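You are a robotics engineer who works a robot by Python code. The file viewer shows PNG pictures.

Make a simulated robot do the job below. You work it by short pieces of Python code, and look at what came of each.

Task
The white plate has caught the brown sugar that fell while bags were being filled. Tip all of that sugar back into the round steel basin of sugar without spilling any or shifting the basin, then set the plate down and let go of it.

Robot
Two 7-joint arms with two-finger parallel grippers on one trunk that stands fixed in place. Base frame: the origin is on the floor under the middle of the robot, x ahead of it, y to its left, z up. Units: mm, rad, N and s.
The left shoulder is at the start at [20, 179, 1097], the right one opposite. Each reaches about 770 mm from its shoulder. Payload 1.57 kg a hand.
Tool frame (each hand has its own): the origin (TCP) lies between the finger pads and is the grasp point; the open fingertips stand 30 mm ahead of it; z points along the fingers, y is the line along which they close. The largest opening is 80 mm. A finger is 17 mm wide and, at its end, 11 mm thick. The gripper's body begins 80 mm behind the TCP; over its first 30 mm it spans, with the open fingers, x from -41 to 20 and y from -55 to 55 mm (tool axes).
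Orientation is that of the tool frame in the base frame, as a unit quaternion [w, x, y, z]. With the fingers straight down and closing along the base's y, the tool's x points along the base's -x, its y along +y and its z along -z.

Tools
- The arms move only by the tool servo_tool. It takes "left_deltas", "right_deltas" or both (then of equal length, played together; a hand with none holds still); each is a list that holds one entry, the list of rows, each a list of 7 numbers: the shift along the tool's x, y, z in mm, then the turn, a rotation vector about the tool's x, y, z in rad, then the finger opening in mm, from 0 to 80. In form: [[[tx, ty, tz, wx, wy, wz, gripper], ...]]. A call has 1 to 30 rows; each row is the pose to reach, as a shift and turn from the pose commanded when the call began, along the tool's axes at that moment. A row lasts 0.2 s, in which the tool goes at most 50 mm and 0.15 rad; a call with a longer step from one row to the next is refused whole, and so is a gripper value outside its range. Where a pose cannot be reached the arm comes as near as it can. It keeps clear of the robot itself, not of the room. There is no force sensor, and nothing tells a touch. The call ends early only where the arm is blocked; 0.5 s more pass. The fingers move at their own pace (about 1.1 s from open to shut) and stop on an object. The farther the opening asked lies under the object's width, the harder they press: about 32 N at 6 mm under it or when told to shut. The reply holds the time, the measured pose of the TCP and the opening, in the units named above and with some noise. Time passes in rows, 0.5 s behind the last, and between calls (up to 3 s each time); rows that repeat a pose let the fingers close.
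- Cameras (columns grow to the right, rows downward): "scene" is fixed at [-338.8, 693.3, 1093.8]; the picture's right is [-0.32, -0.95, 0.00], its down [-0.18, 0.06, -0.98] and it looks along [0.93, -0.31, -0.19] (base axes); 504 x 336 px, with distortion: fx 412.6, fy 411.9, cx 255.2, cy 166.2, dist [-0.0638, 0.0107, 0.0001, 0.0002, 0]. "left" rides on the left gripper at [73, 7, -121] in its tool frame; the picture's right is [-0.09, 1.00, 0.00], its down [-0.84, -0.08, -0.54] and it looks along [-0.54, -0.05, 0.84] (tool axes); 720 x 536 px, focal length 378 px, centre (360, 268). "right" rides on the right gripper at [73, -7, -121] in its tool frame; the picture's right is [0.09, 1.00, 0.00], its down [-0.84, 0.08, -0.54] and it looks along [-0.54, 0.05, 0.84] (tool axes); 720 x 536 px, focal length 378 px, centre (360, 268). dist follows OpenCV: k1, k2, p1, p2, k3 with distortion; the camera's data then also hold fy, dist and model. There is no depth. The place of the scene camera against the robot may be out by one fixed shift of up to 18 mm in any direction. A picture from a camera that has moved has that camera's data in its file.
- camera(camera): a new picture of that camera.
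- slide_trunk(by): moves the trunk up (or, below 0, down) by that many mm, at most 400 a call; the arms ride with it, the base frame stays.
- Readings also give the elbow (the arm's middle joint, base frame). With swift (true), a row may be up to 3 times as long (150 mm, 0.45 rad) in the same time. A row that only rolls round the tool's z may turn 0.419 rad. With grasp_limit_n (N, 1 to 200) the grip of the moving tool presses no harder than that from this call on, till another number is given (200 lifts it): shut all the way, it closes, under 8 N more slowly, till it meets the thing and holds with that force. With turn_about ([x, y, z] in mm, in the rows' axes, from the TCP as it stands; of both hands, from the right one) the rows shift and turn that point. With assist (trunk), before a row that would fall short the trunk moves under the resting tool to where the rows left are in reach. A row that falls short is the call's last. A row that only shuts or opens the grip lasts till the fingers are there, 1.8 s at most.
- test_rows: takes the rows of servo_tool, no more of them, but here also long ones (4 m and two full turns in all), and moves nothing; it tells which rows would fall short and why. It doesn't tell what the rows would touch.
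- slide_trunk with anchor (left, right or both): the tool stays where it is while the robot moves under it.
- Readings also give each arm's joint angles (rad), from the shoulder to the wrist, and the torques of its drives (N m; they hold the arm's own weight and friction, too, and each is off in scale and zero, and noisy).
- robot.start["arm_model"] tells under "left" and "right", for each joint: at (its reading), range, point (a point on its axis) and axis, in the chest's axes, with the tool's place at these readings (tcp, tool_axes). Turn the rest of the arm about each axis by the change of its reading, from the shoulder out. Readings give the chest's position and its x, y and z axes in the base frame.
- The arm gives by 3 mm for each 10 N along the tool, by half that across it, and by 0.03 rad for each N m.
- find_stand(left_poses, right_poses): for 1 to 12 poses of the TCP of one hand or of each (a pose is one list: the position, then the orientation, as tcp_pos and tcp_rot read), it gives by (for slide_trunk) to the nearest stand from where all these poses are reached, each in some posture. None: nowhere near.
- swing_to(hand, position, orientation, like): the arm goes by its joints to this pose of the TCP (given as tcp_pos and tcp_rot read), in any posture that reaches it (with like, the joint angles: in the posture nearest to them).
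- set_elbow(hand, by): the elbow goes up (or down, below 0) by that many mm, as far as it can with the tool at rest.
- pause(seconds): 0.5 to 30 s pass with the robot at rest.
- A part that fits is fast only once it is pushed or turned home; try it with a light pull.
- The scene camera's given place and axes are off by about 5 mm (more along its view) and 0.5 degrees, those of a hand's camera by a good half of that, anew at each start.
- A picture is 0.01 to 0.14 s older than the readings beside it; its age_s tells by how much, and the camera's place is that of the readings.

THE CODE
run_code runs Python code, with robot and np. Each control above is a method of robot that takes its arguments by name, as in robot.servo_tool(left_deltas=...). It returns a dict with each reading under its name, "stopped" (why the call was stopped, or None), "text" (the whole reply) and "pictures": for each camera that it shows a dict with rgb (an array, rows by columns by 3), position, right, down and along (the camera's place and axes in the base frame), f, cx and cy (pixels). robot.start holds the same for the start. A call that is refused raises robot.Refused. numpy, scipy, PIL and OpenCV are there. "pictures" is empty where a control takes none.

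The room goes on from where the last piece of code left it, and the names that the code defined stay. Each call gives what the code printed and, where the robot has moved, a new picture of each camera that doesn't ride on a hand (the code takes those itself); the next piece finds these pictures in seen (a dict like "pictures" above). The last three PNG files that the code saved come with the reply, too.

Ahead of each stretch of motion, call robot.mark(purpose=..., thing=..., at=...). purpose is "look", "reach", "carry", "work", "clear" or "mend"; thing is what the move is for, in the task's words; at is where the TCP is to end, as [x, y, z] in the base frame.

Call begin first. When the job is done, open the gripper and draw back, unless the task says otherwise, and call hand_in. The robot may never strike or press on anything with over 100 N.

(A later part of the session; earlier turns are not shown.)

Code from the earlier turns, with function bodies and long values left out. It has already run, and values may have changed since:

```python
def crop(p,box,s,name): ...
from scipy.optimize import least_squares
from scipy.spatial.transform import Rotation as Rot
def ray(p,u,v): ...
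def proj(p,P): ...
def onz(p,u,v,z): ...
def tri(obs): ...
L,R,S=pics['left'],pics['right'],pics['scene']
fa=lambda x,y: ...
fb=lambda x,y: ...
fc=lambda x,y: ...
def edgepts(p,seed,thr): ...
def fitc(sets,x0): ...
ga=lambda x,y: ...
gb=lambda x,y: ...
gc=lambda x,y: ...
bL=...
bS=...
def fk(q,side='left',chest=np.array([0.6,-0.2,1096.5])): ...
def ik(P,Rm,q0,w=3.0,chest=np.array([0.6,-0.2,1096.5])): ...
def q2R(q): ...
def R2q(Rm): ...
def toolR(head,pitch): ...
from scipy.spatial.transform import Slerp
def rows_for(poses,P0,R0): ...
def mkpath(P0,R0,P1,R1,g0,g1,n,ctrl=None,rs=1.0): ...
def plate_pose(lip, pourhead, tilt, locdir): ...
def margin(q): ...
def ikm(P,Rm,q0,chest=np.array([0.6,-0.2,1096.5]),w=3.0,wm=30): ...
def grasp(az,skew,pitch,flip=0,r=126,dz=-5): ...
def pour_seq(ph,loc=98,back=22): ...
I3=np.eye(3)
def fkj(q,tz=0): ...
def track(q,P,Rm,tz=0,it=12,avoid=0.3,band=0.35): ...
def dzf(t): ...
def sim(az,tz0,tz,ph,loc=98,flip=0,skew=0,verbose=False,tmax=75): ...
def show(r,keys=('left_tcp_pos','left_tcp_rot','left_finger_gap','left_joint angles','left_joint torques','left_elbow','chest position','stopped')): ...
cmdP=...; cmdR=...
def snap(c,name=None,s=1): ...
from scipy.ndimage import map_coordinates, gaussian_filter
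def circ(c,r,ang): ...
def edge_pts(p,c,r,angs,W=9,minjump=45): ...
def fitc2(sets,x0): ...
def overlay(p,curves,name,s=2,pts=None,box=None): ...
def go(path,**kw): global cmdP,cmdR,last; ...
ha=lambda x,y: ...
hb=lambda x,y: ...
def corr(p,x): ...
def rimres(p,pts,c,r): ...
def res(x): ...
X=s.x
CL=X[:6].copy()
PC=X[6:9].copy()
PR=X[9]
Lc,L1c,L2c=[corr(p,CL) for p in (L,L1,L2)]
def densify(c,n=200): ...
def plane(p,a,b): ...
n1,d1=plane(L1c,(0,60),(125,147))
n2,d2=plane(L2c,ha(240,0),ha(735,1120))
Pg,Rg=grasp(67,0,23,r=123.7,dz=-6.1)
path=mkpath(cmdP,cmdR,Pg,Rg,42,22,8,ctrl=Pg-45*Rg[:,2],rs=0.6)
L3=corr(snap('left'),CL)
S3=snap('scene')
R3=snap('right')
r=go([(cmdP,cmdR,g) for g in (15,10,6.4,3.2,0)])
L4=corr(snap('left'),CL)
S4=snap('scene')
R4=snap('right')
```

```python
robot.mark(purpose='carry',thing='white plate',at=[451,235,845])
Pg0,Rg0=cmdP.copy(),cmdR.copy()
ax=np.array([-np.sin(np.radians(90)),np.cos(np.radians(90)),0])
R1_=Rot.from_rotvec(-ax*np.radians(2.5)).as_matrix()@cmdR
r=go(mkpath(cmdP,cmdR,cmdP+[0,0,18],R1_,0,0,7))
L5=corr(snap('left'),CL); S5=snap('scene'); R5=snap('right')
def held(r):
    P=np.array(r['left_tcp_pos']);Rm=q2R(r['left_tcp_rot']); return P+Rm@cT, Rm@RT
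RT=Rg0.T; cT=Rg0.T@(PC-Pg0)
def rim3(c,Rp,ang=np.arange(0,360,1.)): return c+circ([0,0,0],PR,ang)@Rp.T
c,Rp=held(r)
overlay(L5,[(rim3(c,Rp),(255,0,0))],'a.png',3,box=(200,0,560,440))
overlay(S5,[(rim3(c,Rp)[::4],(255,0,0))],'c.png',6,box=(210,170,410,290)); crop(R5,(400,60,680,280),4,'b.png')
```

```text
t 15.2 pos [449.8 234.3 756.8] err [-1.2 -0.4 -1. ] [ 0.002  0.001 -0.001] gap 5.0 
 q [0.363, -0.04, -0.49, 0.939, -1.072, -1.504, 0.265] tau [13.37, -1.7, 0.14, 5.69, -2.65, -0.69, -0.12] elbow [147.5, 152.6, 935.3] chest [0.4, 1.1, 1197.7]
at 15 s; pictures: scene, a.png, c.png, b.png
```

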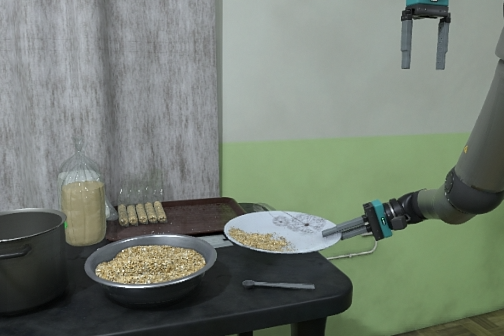

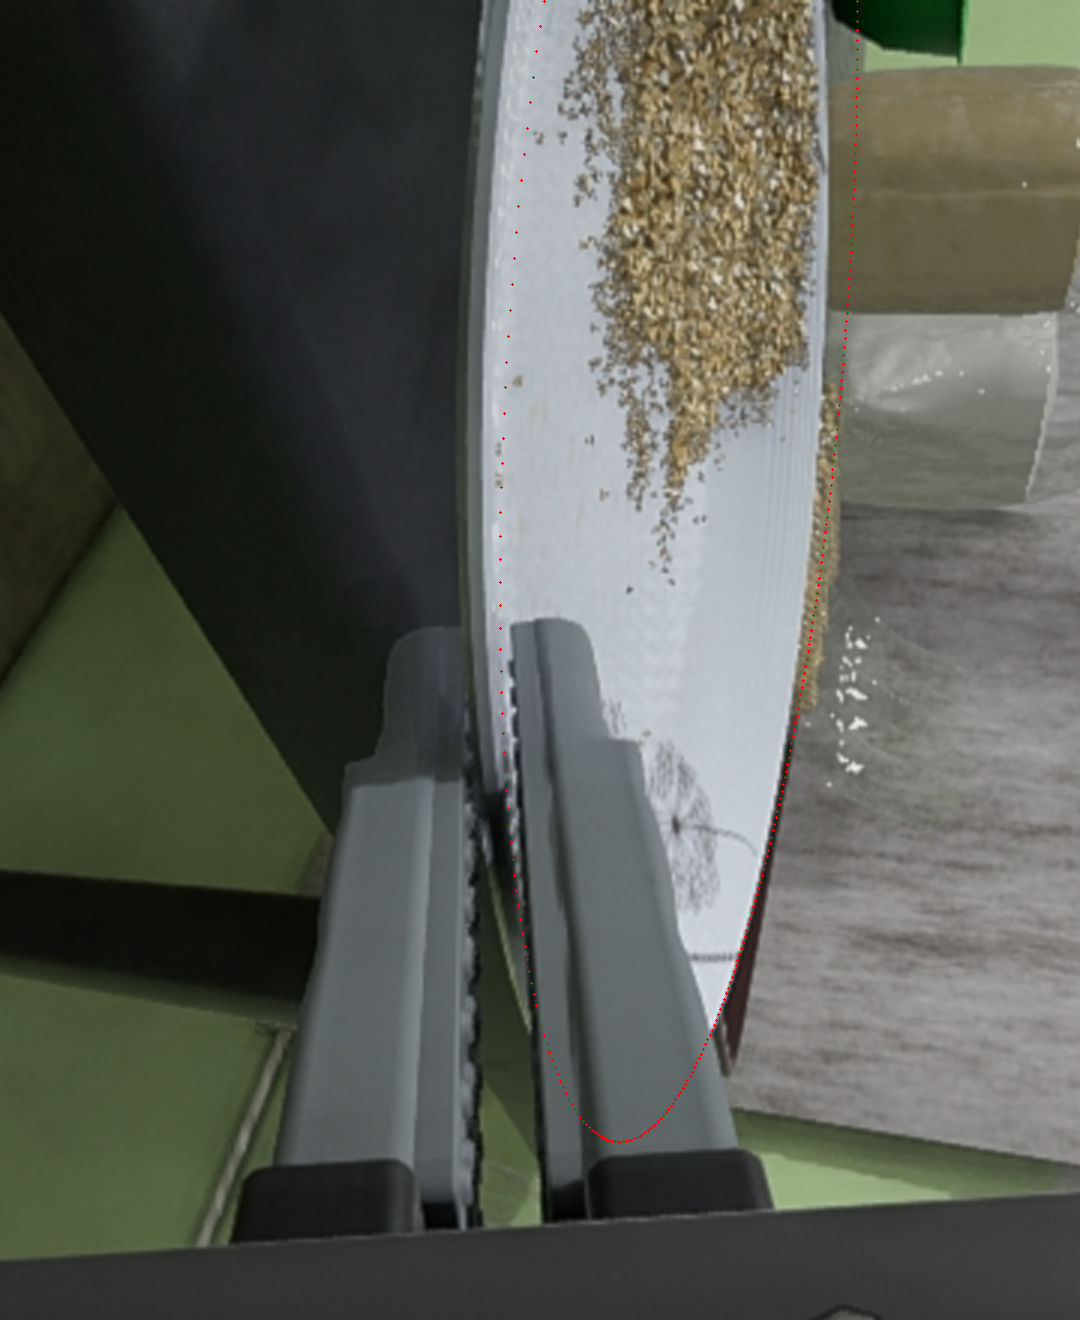

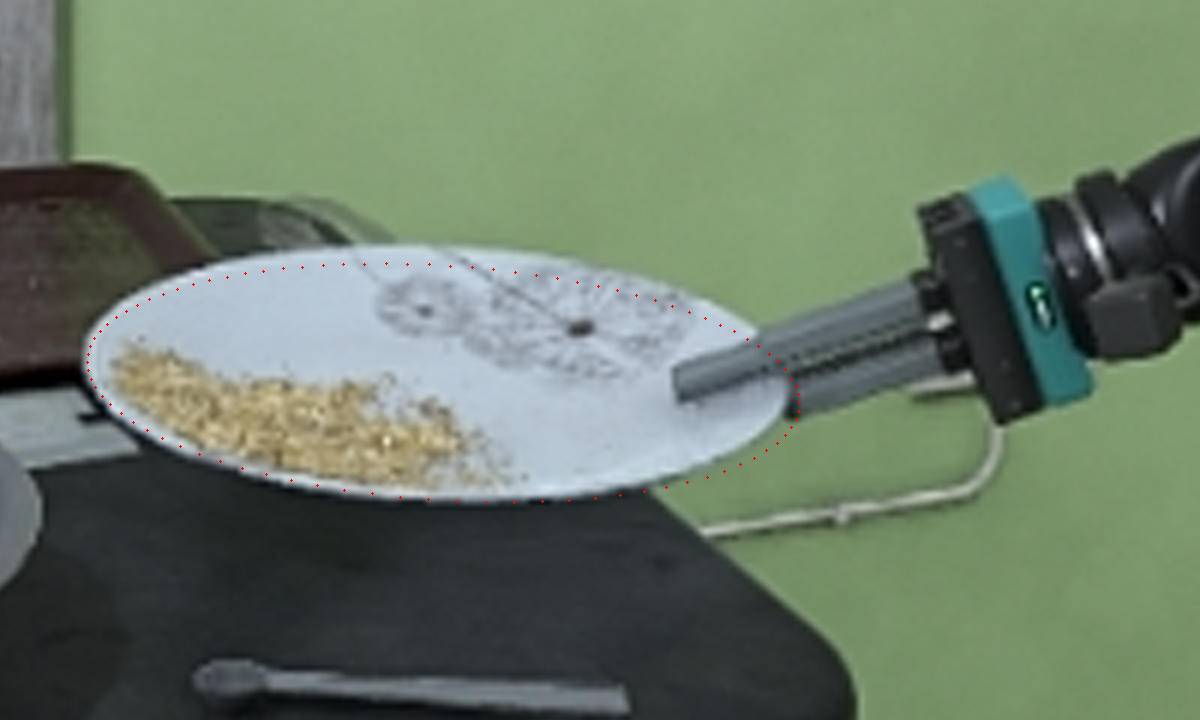

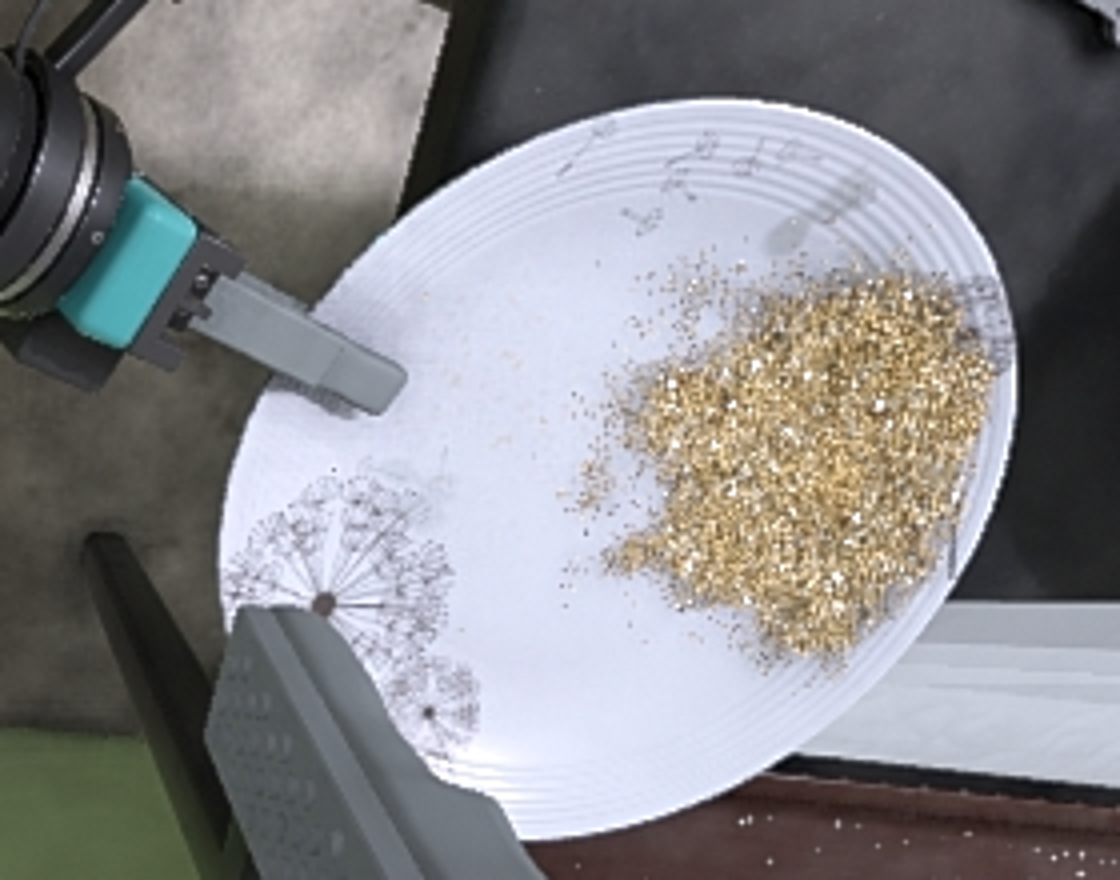

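```python
def edge3(p,c,Rp,angs,W=5,minjump=45,excl=None):
    g=gaussian_filter(p['rgb'].astype(float)[:,:,2],0.6); out=[]
    for a in angs:
        u=proj(p,rim3(c,Rp,np.array([a-.5,a,a+.5]))); t=u[2]-u[0]; n=np.array([t[1],-t[0]]);n/=np.linalg.norm(n)
        if n@(u[1]-proj(p,np.array(c))[0])<0:n=-n
        s=np.arange(-W,W,0.25); xy=u[1]+s[:,None]*n
        if xy.min()<1 or xy[:,0].max()>g.shape[1]-2 or xy[:,1].max()>g.shape[0]-2: continue
        if excl and excl(u[1]): continue
        v=map_coordinates(g,[xy[:,1],xy[:,0]],order=1); d=v[:-8]-v[8:]; k=d.argmax()
        if d[k]>minjump and v[max(0,k-2)]>150: out.append(tuple(u[1]+s[k+4]*n))
    return out
def rimres3(p,pts,C3):
    C=proj(p,C3); out=[]
    for uv in pts:
        k=min(np.argmin(np.linalg.norm(C-uv,axis=1)),len(C)-2); t=C[k+1]-C[k];t/=np.linalg.norm(t);d=np.array(uv)-C[k]
        out.append(t[0]*d[1]-t[1]*d[0])
    return out
A5=np.arange(0,360.6,.5)
def fitheld(p,r):
    P=np.array(r['left_tcp_pos']);Rm=q2R(r['left_tcp_rot'])
    def pose(x):
        D=Rot.from_rotvec(x[3:6]).as_matrix(); return D@cT+x[:3], D@RT
    x=np.zeros(6)
    for W in (16,6):
        a,b=pose(x)
        pts=edge3(p,P+Rm@a,Rm@b,np.arange(0,360,2.),W=W,minjump=40,excl=lambda u:u[1]>200 and u[0]<440)
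        f=lambda x:np.r_[rimres3(p,pts,rim3(P+Rm@pose(x)[0],Rm@pose(x)[1],A5)),x[:3]/0.7,x[3:]/0.05]
        s=least_squares(f,x,loss='soft_l1',x_scale=[1,1,1,.01,.01,.01]);x=s.x
    print('held fit',x[:3].round(1),np.degrees(x[3:]).round(1),len(pts),np.median(np.abs(s.fun)).round(2))
    return pose(x)
cT,RT=fitheld(L5,last)
c,Rp=held(last); print('centre',c.round(1),'normal',Rp[:,2].round(3))
# calibrate scene and right cameras on the plate at rest and lifted
def calib(p0,p1,sp,sr):
    e0=edge3(p0,PC,I3,np.arange(0,360,4.),W=7); e1=edge3(p1,c,Rp,np.arange(0,360,4.),W=7)
    F=X[10:13]; F2=X[13:16]
    def f(x):
        out=rimres3(corr(p0,x),e0,rim3(PC,I3,A5))+rimres3(corr(p1,x),e1,rim3(c,Rp,A5))
        return np.r_[0.5*np.array(out),extra(x),x[:3]/sp,x[3:]/sr]
    s=least_squares(f,np.zeros(6),loss='soft_l1',x_scale=[1,1,1,.003,.003,.003]); print(s.x.round(4),np.median(np.abs(s.fun)).round(2),extra(s.x).round(1)); return s.x
fs=lambda x,y:(x/3-.5,y/3-.5)
def extra(x):
    p=corr(S,x)
    o=list(proj(p,X[10:13])[0]-fc(853,330))+list(proj(p,X[13:16])[0]-fc(648,309))
    o+=list(proj(p,np.array([324.3,352,1092.1]))[0]-fs(953,255))+list(proj(p,np.array([395.2,67.3,1027.9]))[0]-fs(1261,346))
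    for uvL,uvS in [(gc(448,294),fc(920,790)),(gc(434,372),fc(912,757)),(gc(917,456),fc(385,742))]:
        o.append(tri([(Lc,*uvL),(p,*uvS)])[1][0]/2)
    return np.array(o)
CS=calib(S,S5,10,0.009)
Sc=corr(S,CS)
print('basin',fitc([(Lc,bL),(Sc,bS)],[400,650,790,130]))
print('spoon',tri([(Lc,*gc(448,294)),(Sc,*fc(920,790))]),tri([(Lc,*gc(917,456)),(Sc,*fc(385,742))]))
```

```text
held fit [-0.  -1.1  0.2] [ 1.1 -0.6 -1.4] 78 0.25
centre [497.8 347.9 764.2] normal [-0.017 -0.014  1.   ]
[ 6.2242e+00 -6.8300e-01 -3.6643e+00 -7.9000e-03 -3.4000e-03  3.6000e-03] 0.11 [-0.2  0.4 -0.4  0.5  0.7  0.4 -0.2 -0.2  0.   0.4  0.6]
basin (array([389.8, 648.3, 782.3, 119.5]), np.float64(1.63))
spoon (array([286. , 367.4, 722.9]), [0.1, 0.1]) (array([331.8, 481.4, 731.4]), [1.1, 1.1])
at 15 s; pictures: none, as the robot has not moved
```

```python
BC=np.array([390,648,782.3])
for z in (750,760,770,782,800,820): print(z,((proj(Sc,np.array([390,648,z]))[0]+.5-[70,220])*8).round(), ((proj(Lc,np.array([390,648,z]))[0]+.5-[490,0])*4).round())
sL=densify(np.array([ga(*q) for q in [(130,600),(140,690),(200,775),(290,822),(400,828),(520,800),(590,750),(640,680),(730,625),(800,530),(830,420),(815,320),(760,230),(680,170),(580,158),(480,180),(380,215),(280,290),(200,390),(150,490),(130,600)]]),500)
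for q in [(205,410),(240,345),(330,325),(420,240),(530,205),(700,200),(850,215),(990,240),(1080,330)]:
    cand=[tri([(Lc,*d),(Sc,*gb(*q))]) for d in sL]; cand=[t for t in cand if 725<t[0][2]<800 and np.hypot(*(t[0][:2]-BC[:2]))>70]
    b=min(cand,key=lambda t:t[1][0]); print(q,b,np.hypot(*(b[0][:2]-BC[:2])).round())
# dense stereo-ish check of sugar surface between left (start) and scene is too coarse; pot:
print('pot foot right',onz(Sc,67,293,722).round(),'pot front',onz(Sc,20,314,722).round(),'bag foot',onz(Sc,85,246,722).round())
for z in (830,850,870): print('pot rim right',z,onz(Sc,67,217,z).round())
print('sugar on plate:')
for n,q in dict(s1=(565,420),s2=(780,255),s2b=(680,300),s3=(970,520),s4=(880,685),s5=(630,600),s6=(940,340),s7=(540,285),s8=(237,373)).items():
    P=onz(Lc,*fa(*q),733)-PC; print(n,P.round(),np.hypot(*P[:2]).round(),np.degrees(np.arctan2(P[1],P[0])).round())
```

```text
750 [674. 423.] [433. 522.]
760 [671. 384.] [450. 530.]
770 [668. 344.] [467. 538.]
782 [665. 296.] [490. 548.]
800 [661. 223.] [525. 564.]
820 [656. 141.] [567. 583.]
(205, 410) (array([432.1, 754.1, 749.4]), [0.0, 0.0]) 114.0
(240, 345) (array([398.7, 741.6, 778.1]), [1.1, 1.1]) 94.0
(330, 325) (array([439.6, 724.5, 764. ]), [0.0, 0.0]) 91.0
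(420, 240) (array([461.9, 702.6, 774.1]), [0.0, 0.0]) 90.0
(530, 205) (array([479.3, 675.5, 773.4]), [0.2, 0.2]) 93.0
(700, 200) (array([484.2, 632.5, 767.3]), [0.0, 0.0]) 95.0
(850, 215) (array([470.9, 595.7, 763.8]), [0.1, 0.1]) 96.0
(990, 240) (array([439.4, 564.3, 765.2]), [0.1, 0.1]) 97.0
(1080, 330) (array([312. , 566. , 795.7]), [0.1, 0.1]) 113.0
pot foot right [411. 805. 722.] pot front [356. 873. 722.] bag foot [641. 789. 722.]
pot rim right 830 [533. 807. 830.]
pot rim right 850 [467. 798. 850.]
pot rim right 870 [400. 789. 870.]
sugar on plate:
s1 [-45.  10. -13.] 46.0 167.0
s2 [-87.  72. -13.] 113.0 140.0
s2b [-77.  44. -13.] 89.0 150.0
s3 [ -3. 127. -13.] 127.0 91.0
s4 [ 51. 101. -13.] 114.0 63.0
s5 [ 14.  26. -13.] 29.0 61.0
s6 [-59. 116. -13.] 130.0 117.0
s7 [-85.   6. -13.] 85.0 176.0
s8 [-68. -81. -13.] 105.0 -130.0
at 15 s; pictures: none, as the robot has not moved
```

```python
robot.mark(purpose='carry',thing='white plate',at=[450,235,847])
t0=last['time_s']
r=robot.slide_trunk(by=90); last=r; show(r); print(r['time_s']-t0)
cmdP=cmdP+np.array([0,0,90.])
L6=corr(snap('left','l.png',1.5),CL); R6=snap('right','r.png',1.5)
def tool_of(c,Rp):
    Rm=Rp@RT.T; return c-Rm@cT,Rm
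prof=np.array([(135.5,-3),(128,-8),(120,-12),(113,-15),(106,-17.5),(95,-20),(80,-24),(60,-24),(30,-24),(0,-24)])
UN=np.vstack([circ([0,0,z],rr,np.arange(0,360,3.)) for rr,z in densify(prof,60)])
def clear(c,Rp):
    U=c+UN@Rp.T; rr=np.hypot(U[:,0]-BC[0],U[:,1]-BC[1])
    d_rim=np.hypot(np.maximum(0,np.abs(rr-114)-6),U[:,2]-BC[2]).min()
    ins=rr<100
    d_heap=(U[ins,2]-np.interp(rr[ins],[0,40,100],[785,782,768])).min() if ins.any() else 999
    return round(d_rim),round(d_heap)
def pour(t):
    loc=np.interp(t,[0,52,75],[100,100,90]); ph=np.interp(t,[0,52,75],[95,95,92])
    z=np.interp(t,[0,10,20,30,40,55,75],[826,817,809,804,802,804,808])
    back=np.interp(t,[0,40,75],[24,22,14]); h=np.radians(ph)
    return plate_pose(np.array([BC[0]-back*np.cos(h),BC[1]-back*np.sin(h),z]),ph,t,loc)
for t in range(0,81,10): print(t,clear(*pour(t)),tool_of(*pour(t))[0].round())
Pc,Rc=tool_of(*pour(0))
test=mkpath(cmdP,cmdR,Pc,Rc,0,0,5)+[(*tool_of(*pour(t)),0) for t in range(4,81,4)]
print(robot.test_rows(left_deltas=[rows_for(test,cmdP,cmdR)])['text'])
```

```text
left_tcp_pos [450.7, 234.5, 845.2]
left_tcp_rot [0.107, 0.17, 0.806, 0.557]
left_finger_gap 5.0
left_joint angles [0.37, -0.024, -0.524, 0.946, -1.038, -1.52, 0.271]
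left_joint torques [12.29, -0.94, 0.7, 5.8, -2.49, -0.75, -0.2]
left_elbow [149.4, 160.2, 1025.4]
chest position [1.4, 0.4, 1285.0]
stopped None
1.6999999999999993
0 (20, 29) [346. 381. 821.]
10 (23, 26) [346. 384. 853.]
20 (27, 21) [345. 395. 886.]
30 (33, 18) [343. 412. 919.]
40 (38, 16) [341. 435. 951.]
50 (43, 17) [338. 466. 982.]
60 (48, 19) [ 339.  501. 1012.]
70 (53, 21) [ 342.  542. 1037.]
80 (55, 23) [ 344.  584. 1052.]
every row is in reach
at 17 s; pictures: scene, l.png, r.png
```

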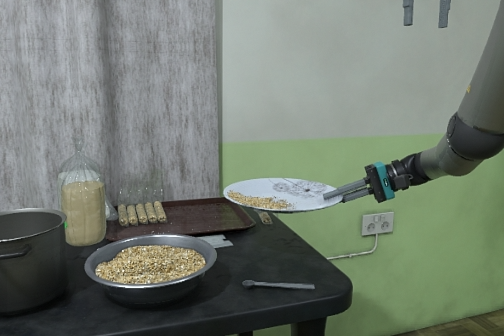

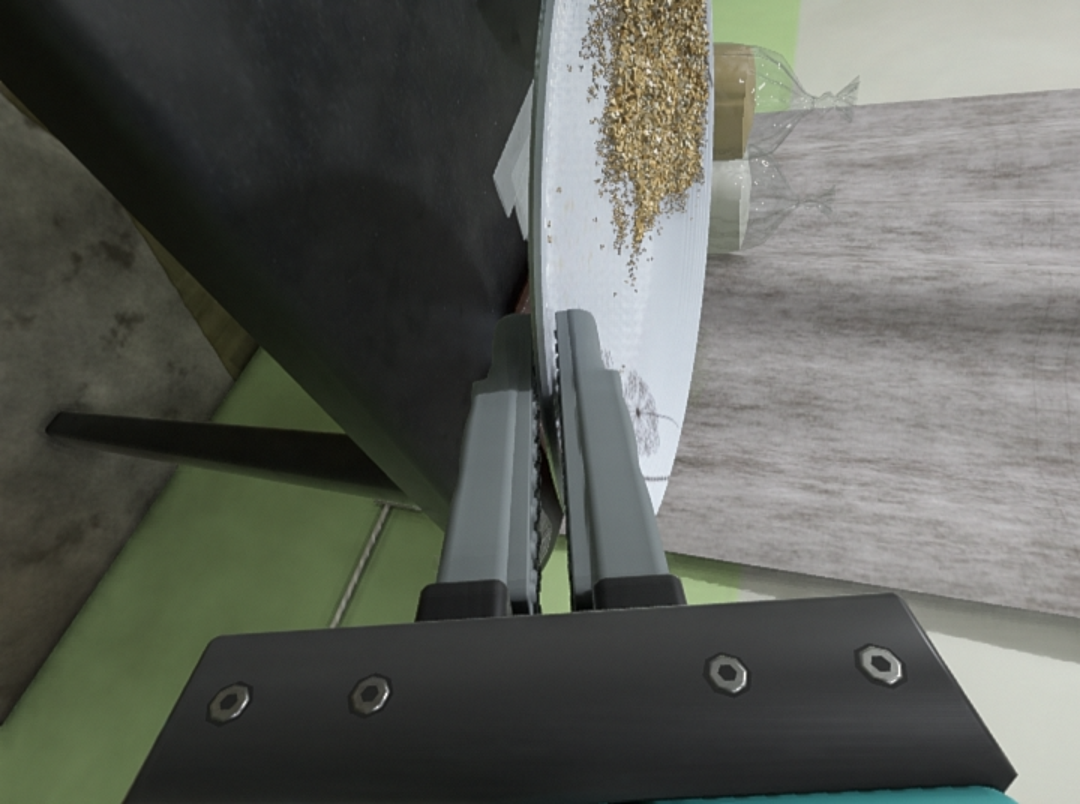

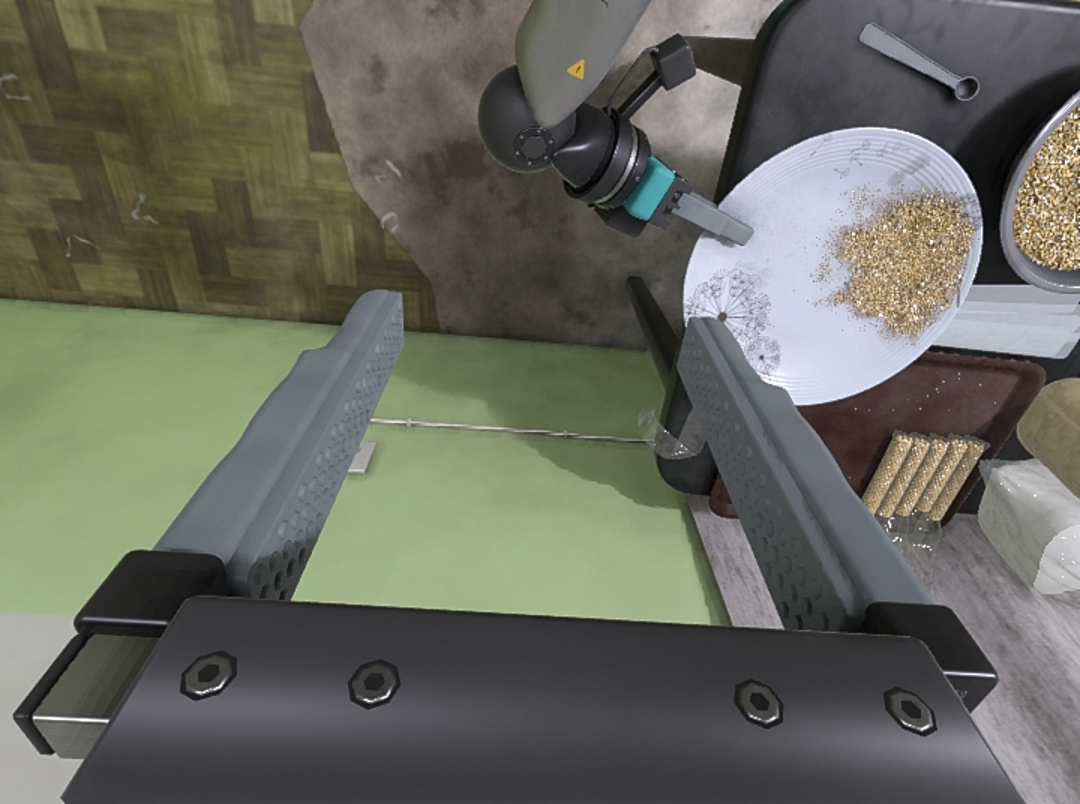

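```python
def lip_of(c,Rp,loc=100): 
    l=np.radians(loc); return c+Rp@(134.5*np.array([np.cos(l),np.sin(l),0]))
c0,Rp0=cmdP+cmdR@cT,cmdR@RT
lip0=lip_of(c0,Rp0); c1,Rp1=pour(15); lip1=lip_of(c1,Rp1); Rl=pour(0)[1]
mj=lambda t:(lambda u:u**3*(10-15*u+6*u*u))(np.clip(t,0,1))
ss=lambda t:(lambda u:u*u*(3-2*u))(np.clip(t,0,1))
path=[];N=19
for i in range(1,N+1):
    t=i/N; s=ss(t/0.8); w=ss((t-0.5)/0.5)
    Rb=Slerp([0,1],Rot.from_matrix([Rp0,Rl]))(s).as_matrix()
    Rp=Rot.from_rotvec(Rot.from_matrix(Rp1@Rl.T).as_rotvec()*w).as_matrix()@Rb
    lip=lip0+(lip1-lip0)*s; lip[2]=lip0[2]+(lip1[2]-lip0[2])*ss((t-0.2)/0.8)
    c=lip-lip_of(np.zeros(3),Rp); path.append((*tool_of(c,Rp),0))
    print(i,lip.round(),clear(c,Rp),path[-1][0].round(),end=' | ')
print(robot.test_rows(left_deltas=[rows_for(path,cmdP,cmdR)])['text'])
robot.mark(purpose='carry',thing='white plate',at=path[-1][0].round().tolist())
r=go(path)
def look():
    global Ln,Sn,Rn
    Ln=corr(snap('left'),CL); Sn=corr(snap('scene'),CS); Rn=snap('right')
    c,Rp=held(last); bas=circ(BC,119.5,np.arange(0,360,6.))
    overlay(Ln,[(rim3(c,Rp)[::3],(255,0,0)),(bas,(0,255,255))],'a.png',3,box=(200,0,600,400))
    overlay(Sn,[(rim3(c,Rp)[::6],(255,0,0))],'c.png',5,box=(40,110,330,336)); crop(Rn,(480,0,720,260),4,'b.png')
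look()
```

```text
1 [475. 482. 857.] (94, 999) [450. 236. 848.] | 2 [472. 487. 857.] (91, 999) [446. 242. 848.] | 3 [467. 495. 857.] (85, 999) [440. 250. 848.] | 4 [462. 505. 857.] (79, 999) [433. 260. 848.] | 5 [455. 517. 856.] (72, 999) [424. 272. 848.] | 6 [447. 530. 855.] (64, 999) [415. 285. 847.] | 7 [439. 544. 852.] (56, 999) [405. 299. 845.] | 8 [431. 558. 849.] (48, 75) [394. 314. 842.] | 9 [423. 572. 845.] (41, 63) [384. 328. 839.] | 10 [415. 586. 841.] (35, 54) [374. 342. 835.] | 11 [408. 598. 837.] (31, 47) [365. 354. 835.] | 12 [402. 608. 832.] (29, 41) [358. 365. 838.] | 13 [397. 617. 828.] (27, 36) [352. 374. 842.] | 14 [394. 622. 824.] (26, 32) [348. 380. 848.] | 15 [392. 625. 821.] (26, 29) [346. 384. 854.] | 16 [392. 625. 817.] (26, 27) [345. 386. 860.] | 17 [392. 625. 815.] (25, 25) [345. 387. 865.] | 18 [392. 625. 814.] (25, 24) [345. 388. 868.] | 19 [392. 625. 813.] (25, 23) [345. 389. 870.] | every row is in reach
t 21.4 pos [345.9 387.9 868.9] err [ 0.7 -0.7 -0.9] [-0.009  0.001  0.001] gap 5.0 
 q [-0.197, 0.501, -0.229, 1.84, -0.548, -1.347, 0.054] tau [6.89, 4.9, 4.6, 6.35, -2.36, 0.17, -0.16] elbow [-3.7, 312.8, 1026.9] chest [1.2, 0.5, 1285.0]
at 21 s; pictures: scene, a.png, c.png, b.png
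```

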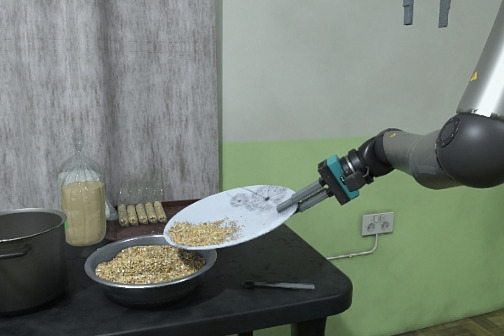

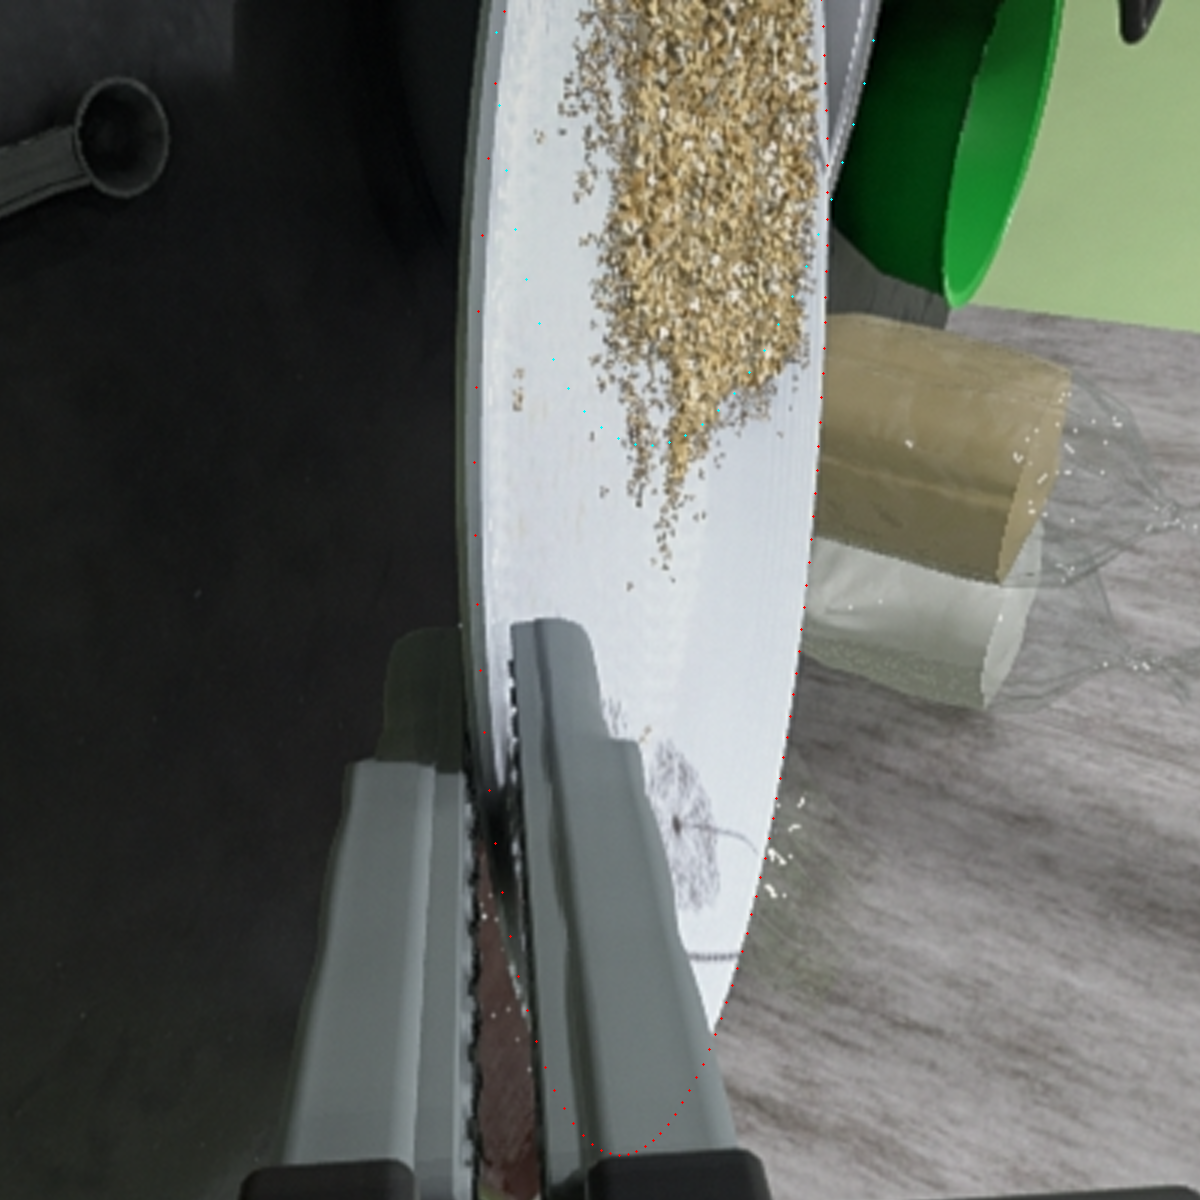

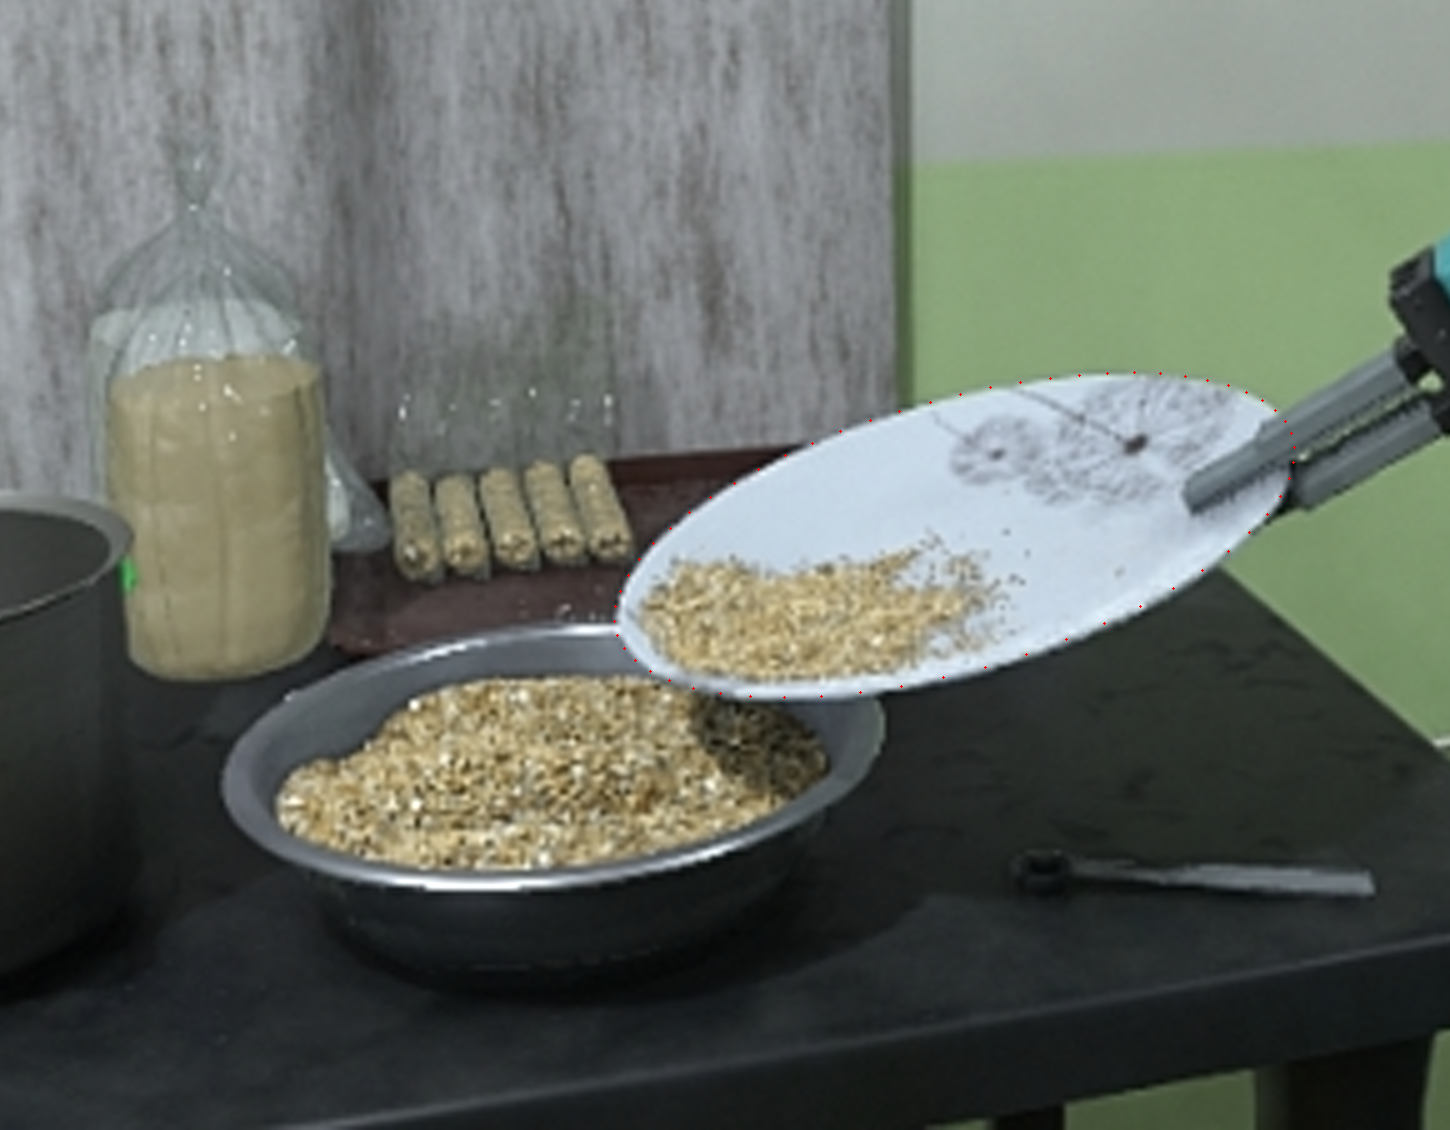

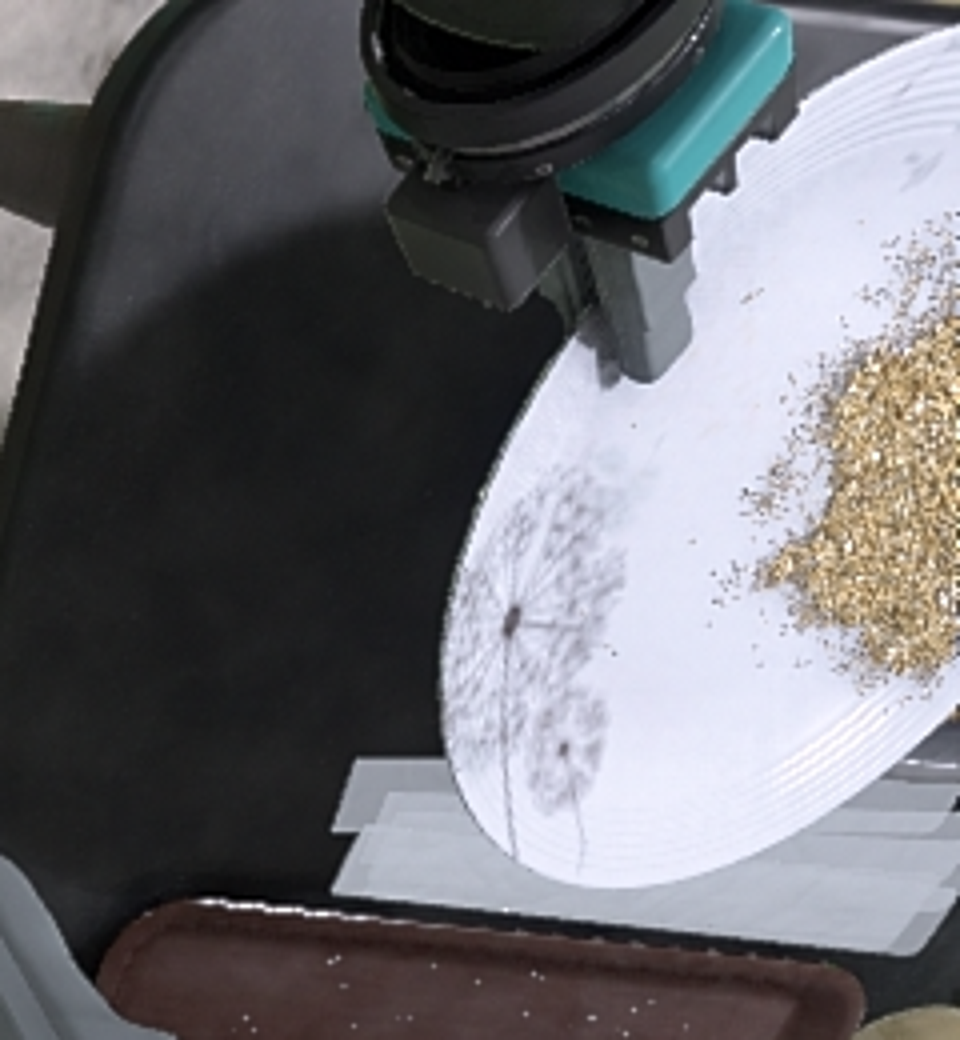

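```python
def pour(t):
    loc=np.interp(t,[0,52,75],[100,100,91]); ph=np.interp(t,[0,52,75],[95,95,92])
    z=np.interp(t,[0,10,20,30,40,55,75],[826,817,809,803,801,803,808])
    back=np.interp(t,[0,15,30,75],[24,23.25,15,12]); h=np.radians(ph)
    return plate_pose(np.array([BC[0]-back*np.cos(h),BC[1]-back*np.sin(h),z]),ph,t,loc)
def tilt_path(a,b,n):
    v=np.minimum(1,np.minimum(np.arange(1,n+1),np.arange(n,0,-1))/2.5); ts=a+(b-a)*np.cumsum(v)/v.sum()
    print([clear(*pour(t)) for t in ts[::4]])
    return [(*tool_of(*pour(t)),0) for t in ts]
path=tilt_path(15,42,20)
tr=robot.test_rows(left_deltas=[rows_for(path,cmdP,cmdR)])['text']; print(tr)
assert 'every row' in tr
robot.mark(purpose='work',thing='brown sugar on the white plate',at=path[-1][0].round().tolist())
r=go(path); look()
```

```text
[(26, 23), (29, 20), (32, 18), (35, 16), (38, 14)]
every row is in reach
t 25.9 pos [339.7 448.7 956.6] err [-0.3  0.3 -0.2] [-0.005 -0.001  0.   ] gap 5.0 
 q [-0.346, 0.745, 0.318, 2.079, 0.354, -1.351, -0.15] tau [5.38, 8.15, 6.83, 5.75, -1.32, 1.14, -0.26] elbow [-25.6, 381.6, 1080.7] chest [1.4, 0.4, 1285.0]
at 26 s; pictures: scene, a.png, c.png, b.png
```

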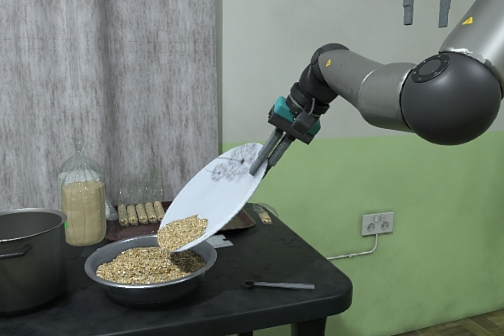

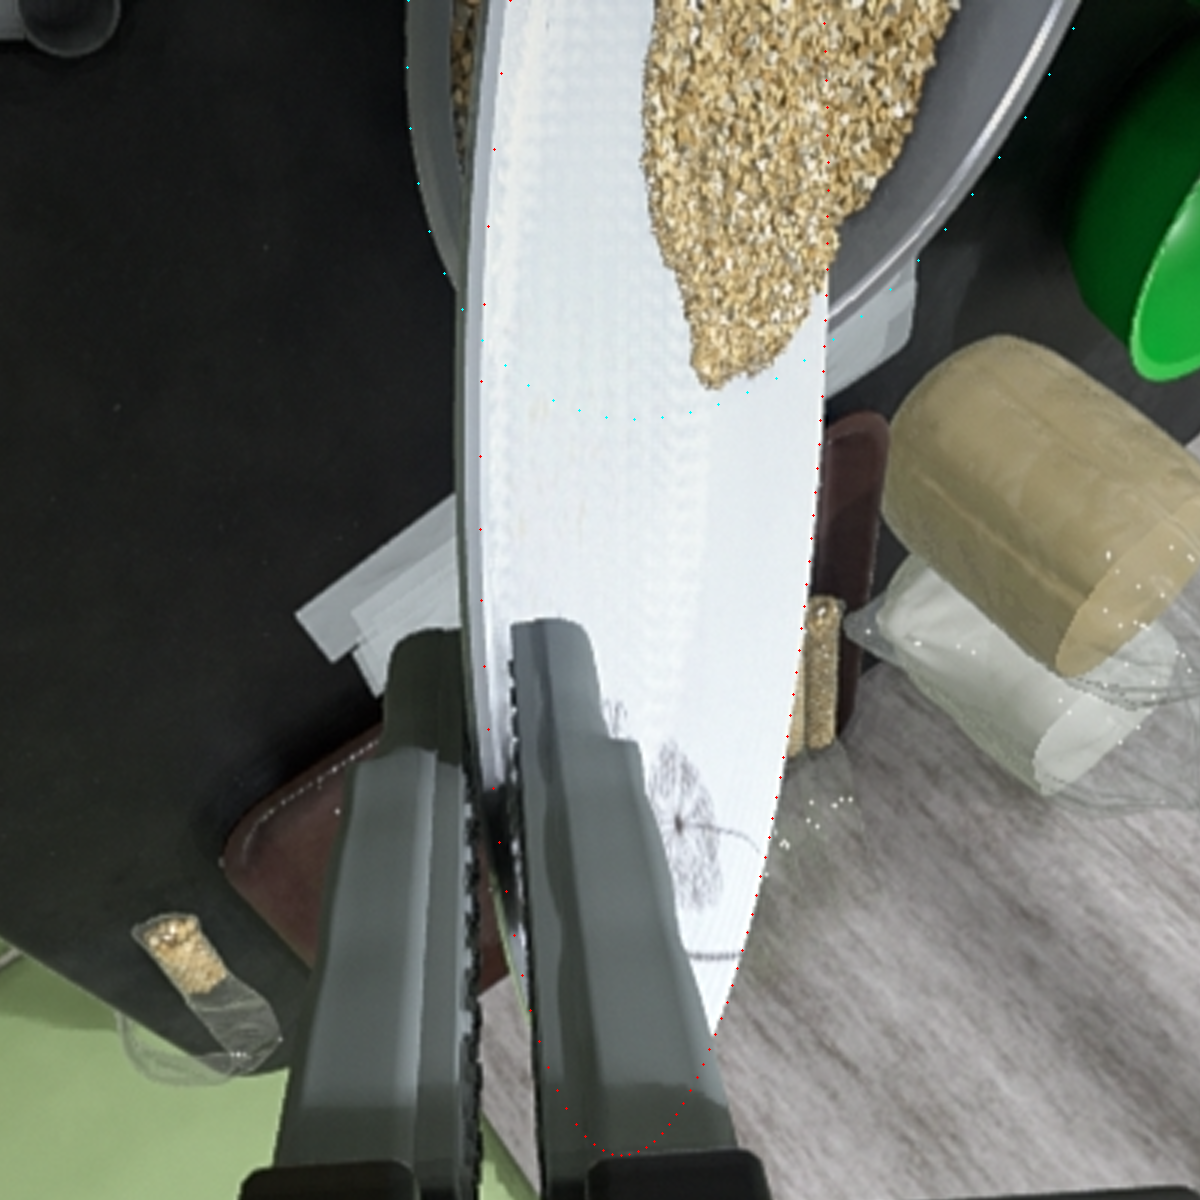

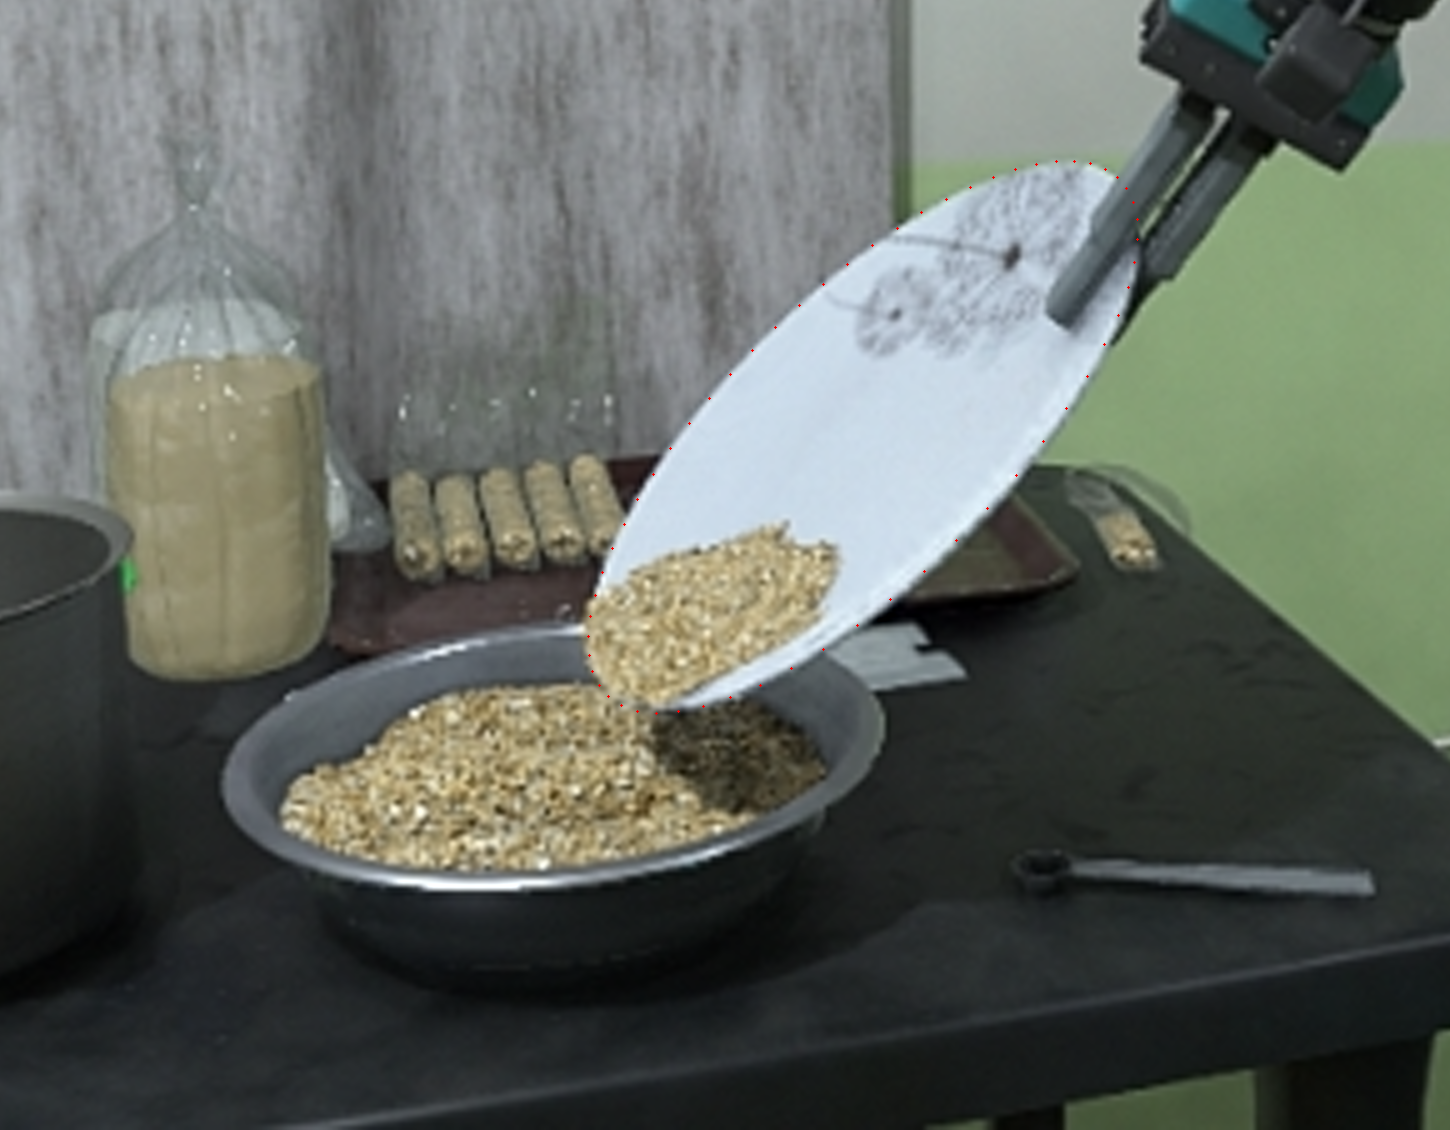

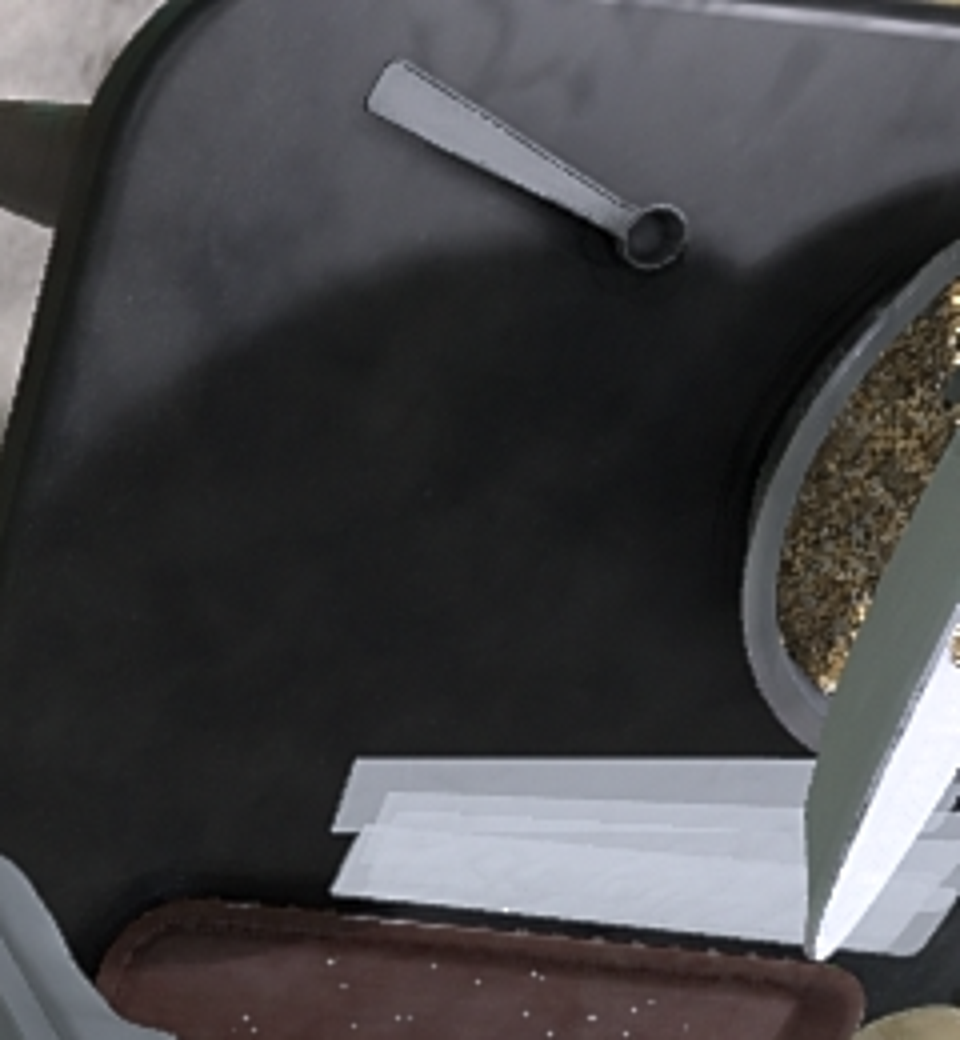

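```python
c,Rp=held(last)
ang=np.arange(30,170,.5); Cr=rim3(c,Rp,ang)
def near(p,uv):
    k=np.argmin(np.linalg.norm(proj(p,Cr)-uv,axis=1)); return ang[k],(Cr[k]-BC).round()
print('hand, right end',near(Ln,(200+828/3,275/3)))
print('scene far end',near(Sn,(40+592/5,110+595/5)),'scene near end',near(Sn,(40+685/5,110+705/5)))
prof_top=np.array([(0,-18),(80,-18),(95,-16.4),(106,-13.7),(120,-8.2),(135,0)])
def onplate(p,uv):
    o,d=ray(p,*uv); o=Rp.T@(o-c); d=Rp.T@d; t=np.arange(50,1500,.5); Q=o+t[:,None]*d; rr=np.hypot(Q[:,0],Q[:,1])
    k=np.where((rr<136)&(Q[:,2]<np.interp(rr,*prof_top.T)+2))[0]
    if not len(k): return None
    Q=Q[k[0]]; return np.hypot(*Q[:2]).round(),np.degrees(np.arctan2(Q[1],Q[0])).round(),(c+Rp@Q-BC).round()
for q in [(710,385),(770,365),(815,310),(655,230)]: print('hand',q,onplate(Ln,(200+q[0]/3,q[1]/3)))
for q in [(838,550),(830,600),(785,525),(780,640),(640,570)]: print('scene',q,onplate(Sn,(40+q[0]/5,110+q[1]/5)))
crop(Sn,(130,190,240,290),10,'c.png')
```

```text
hand, right end (np.float64(74.0), array([ 61., -17.,  28.]))
scene far end (np.float64(72.5), array([ 64., -18.,  29.])) scene near end (np.float64(134.5), array([-74., -37.,  35.]))
hand (710, 385) (np.float64(54.0), np.float64(74.0), array([ 31., -86.,  65.]))
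hand (770, 365) (np.float64(108.0), np.float64(66.0), array([ 64., -48.,  41.]))
hand (815, 310) (np.float64(128.0), np.float64(71.0), array([ 65., -25.,  33.]))
hand (655, 230) (np.float64(48.0), np.float64(151.0), array([ -28., -105.,   77.]))
scene (838, 550) (np.float64(58.0), np.float64(147.0), array([-34., -98.,  71.]))
scene (830, 600) (np.float64(86.0), np.float64(152.0), array([-60., -90.,  62.]))
scene (785, 525) (np.float64(48.0), np.float64(89.0), array([ 16., -88.,  66.]))
scene (780, 640) (np.float64(99.0), np.float64(141.0), array([-59., -72.,  49.]))
scene (640, 570) (np.float64(118.0), np.float64(68.0), array([ 66., -38.,  37.]))
at 26 s; pictures: c.png
```

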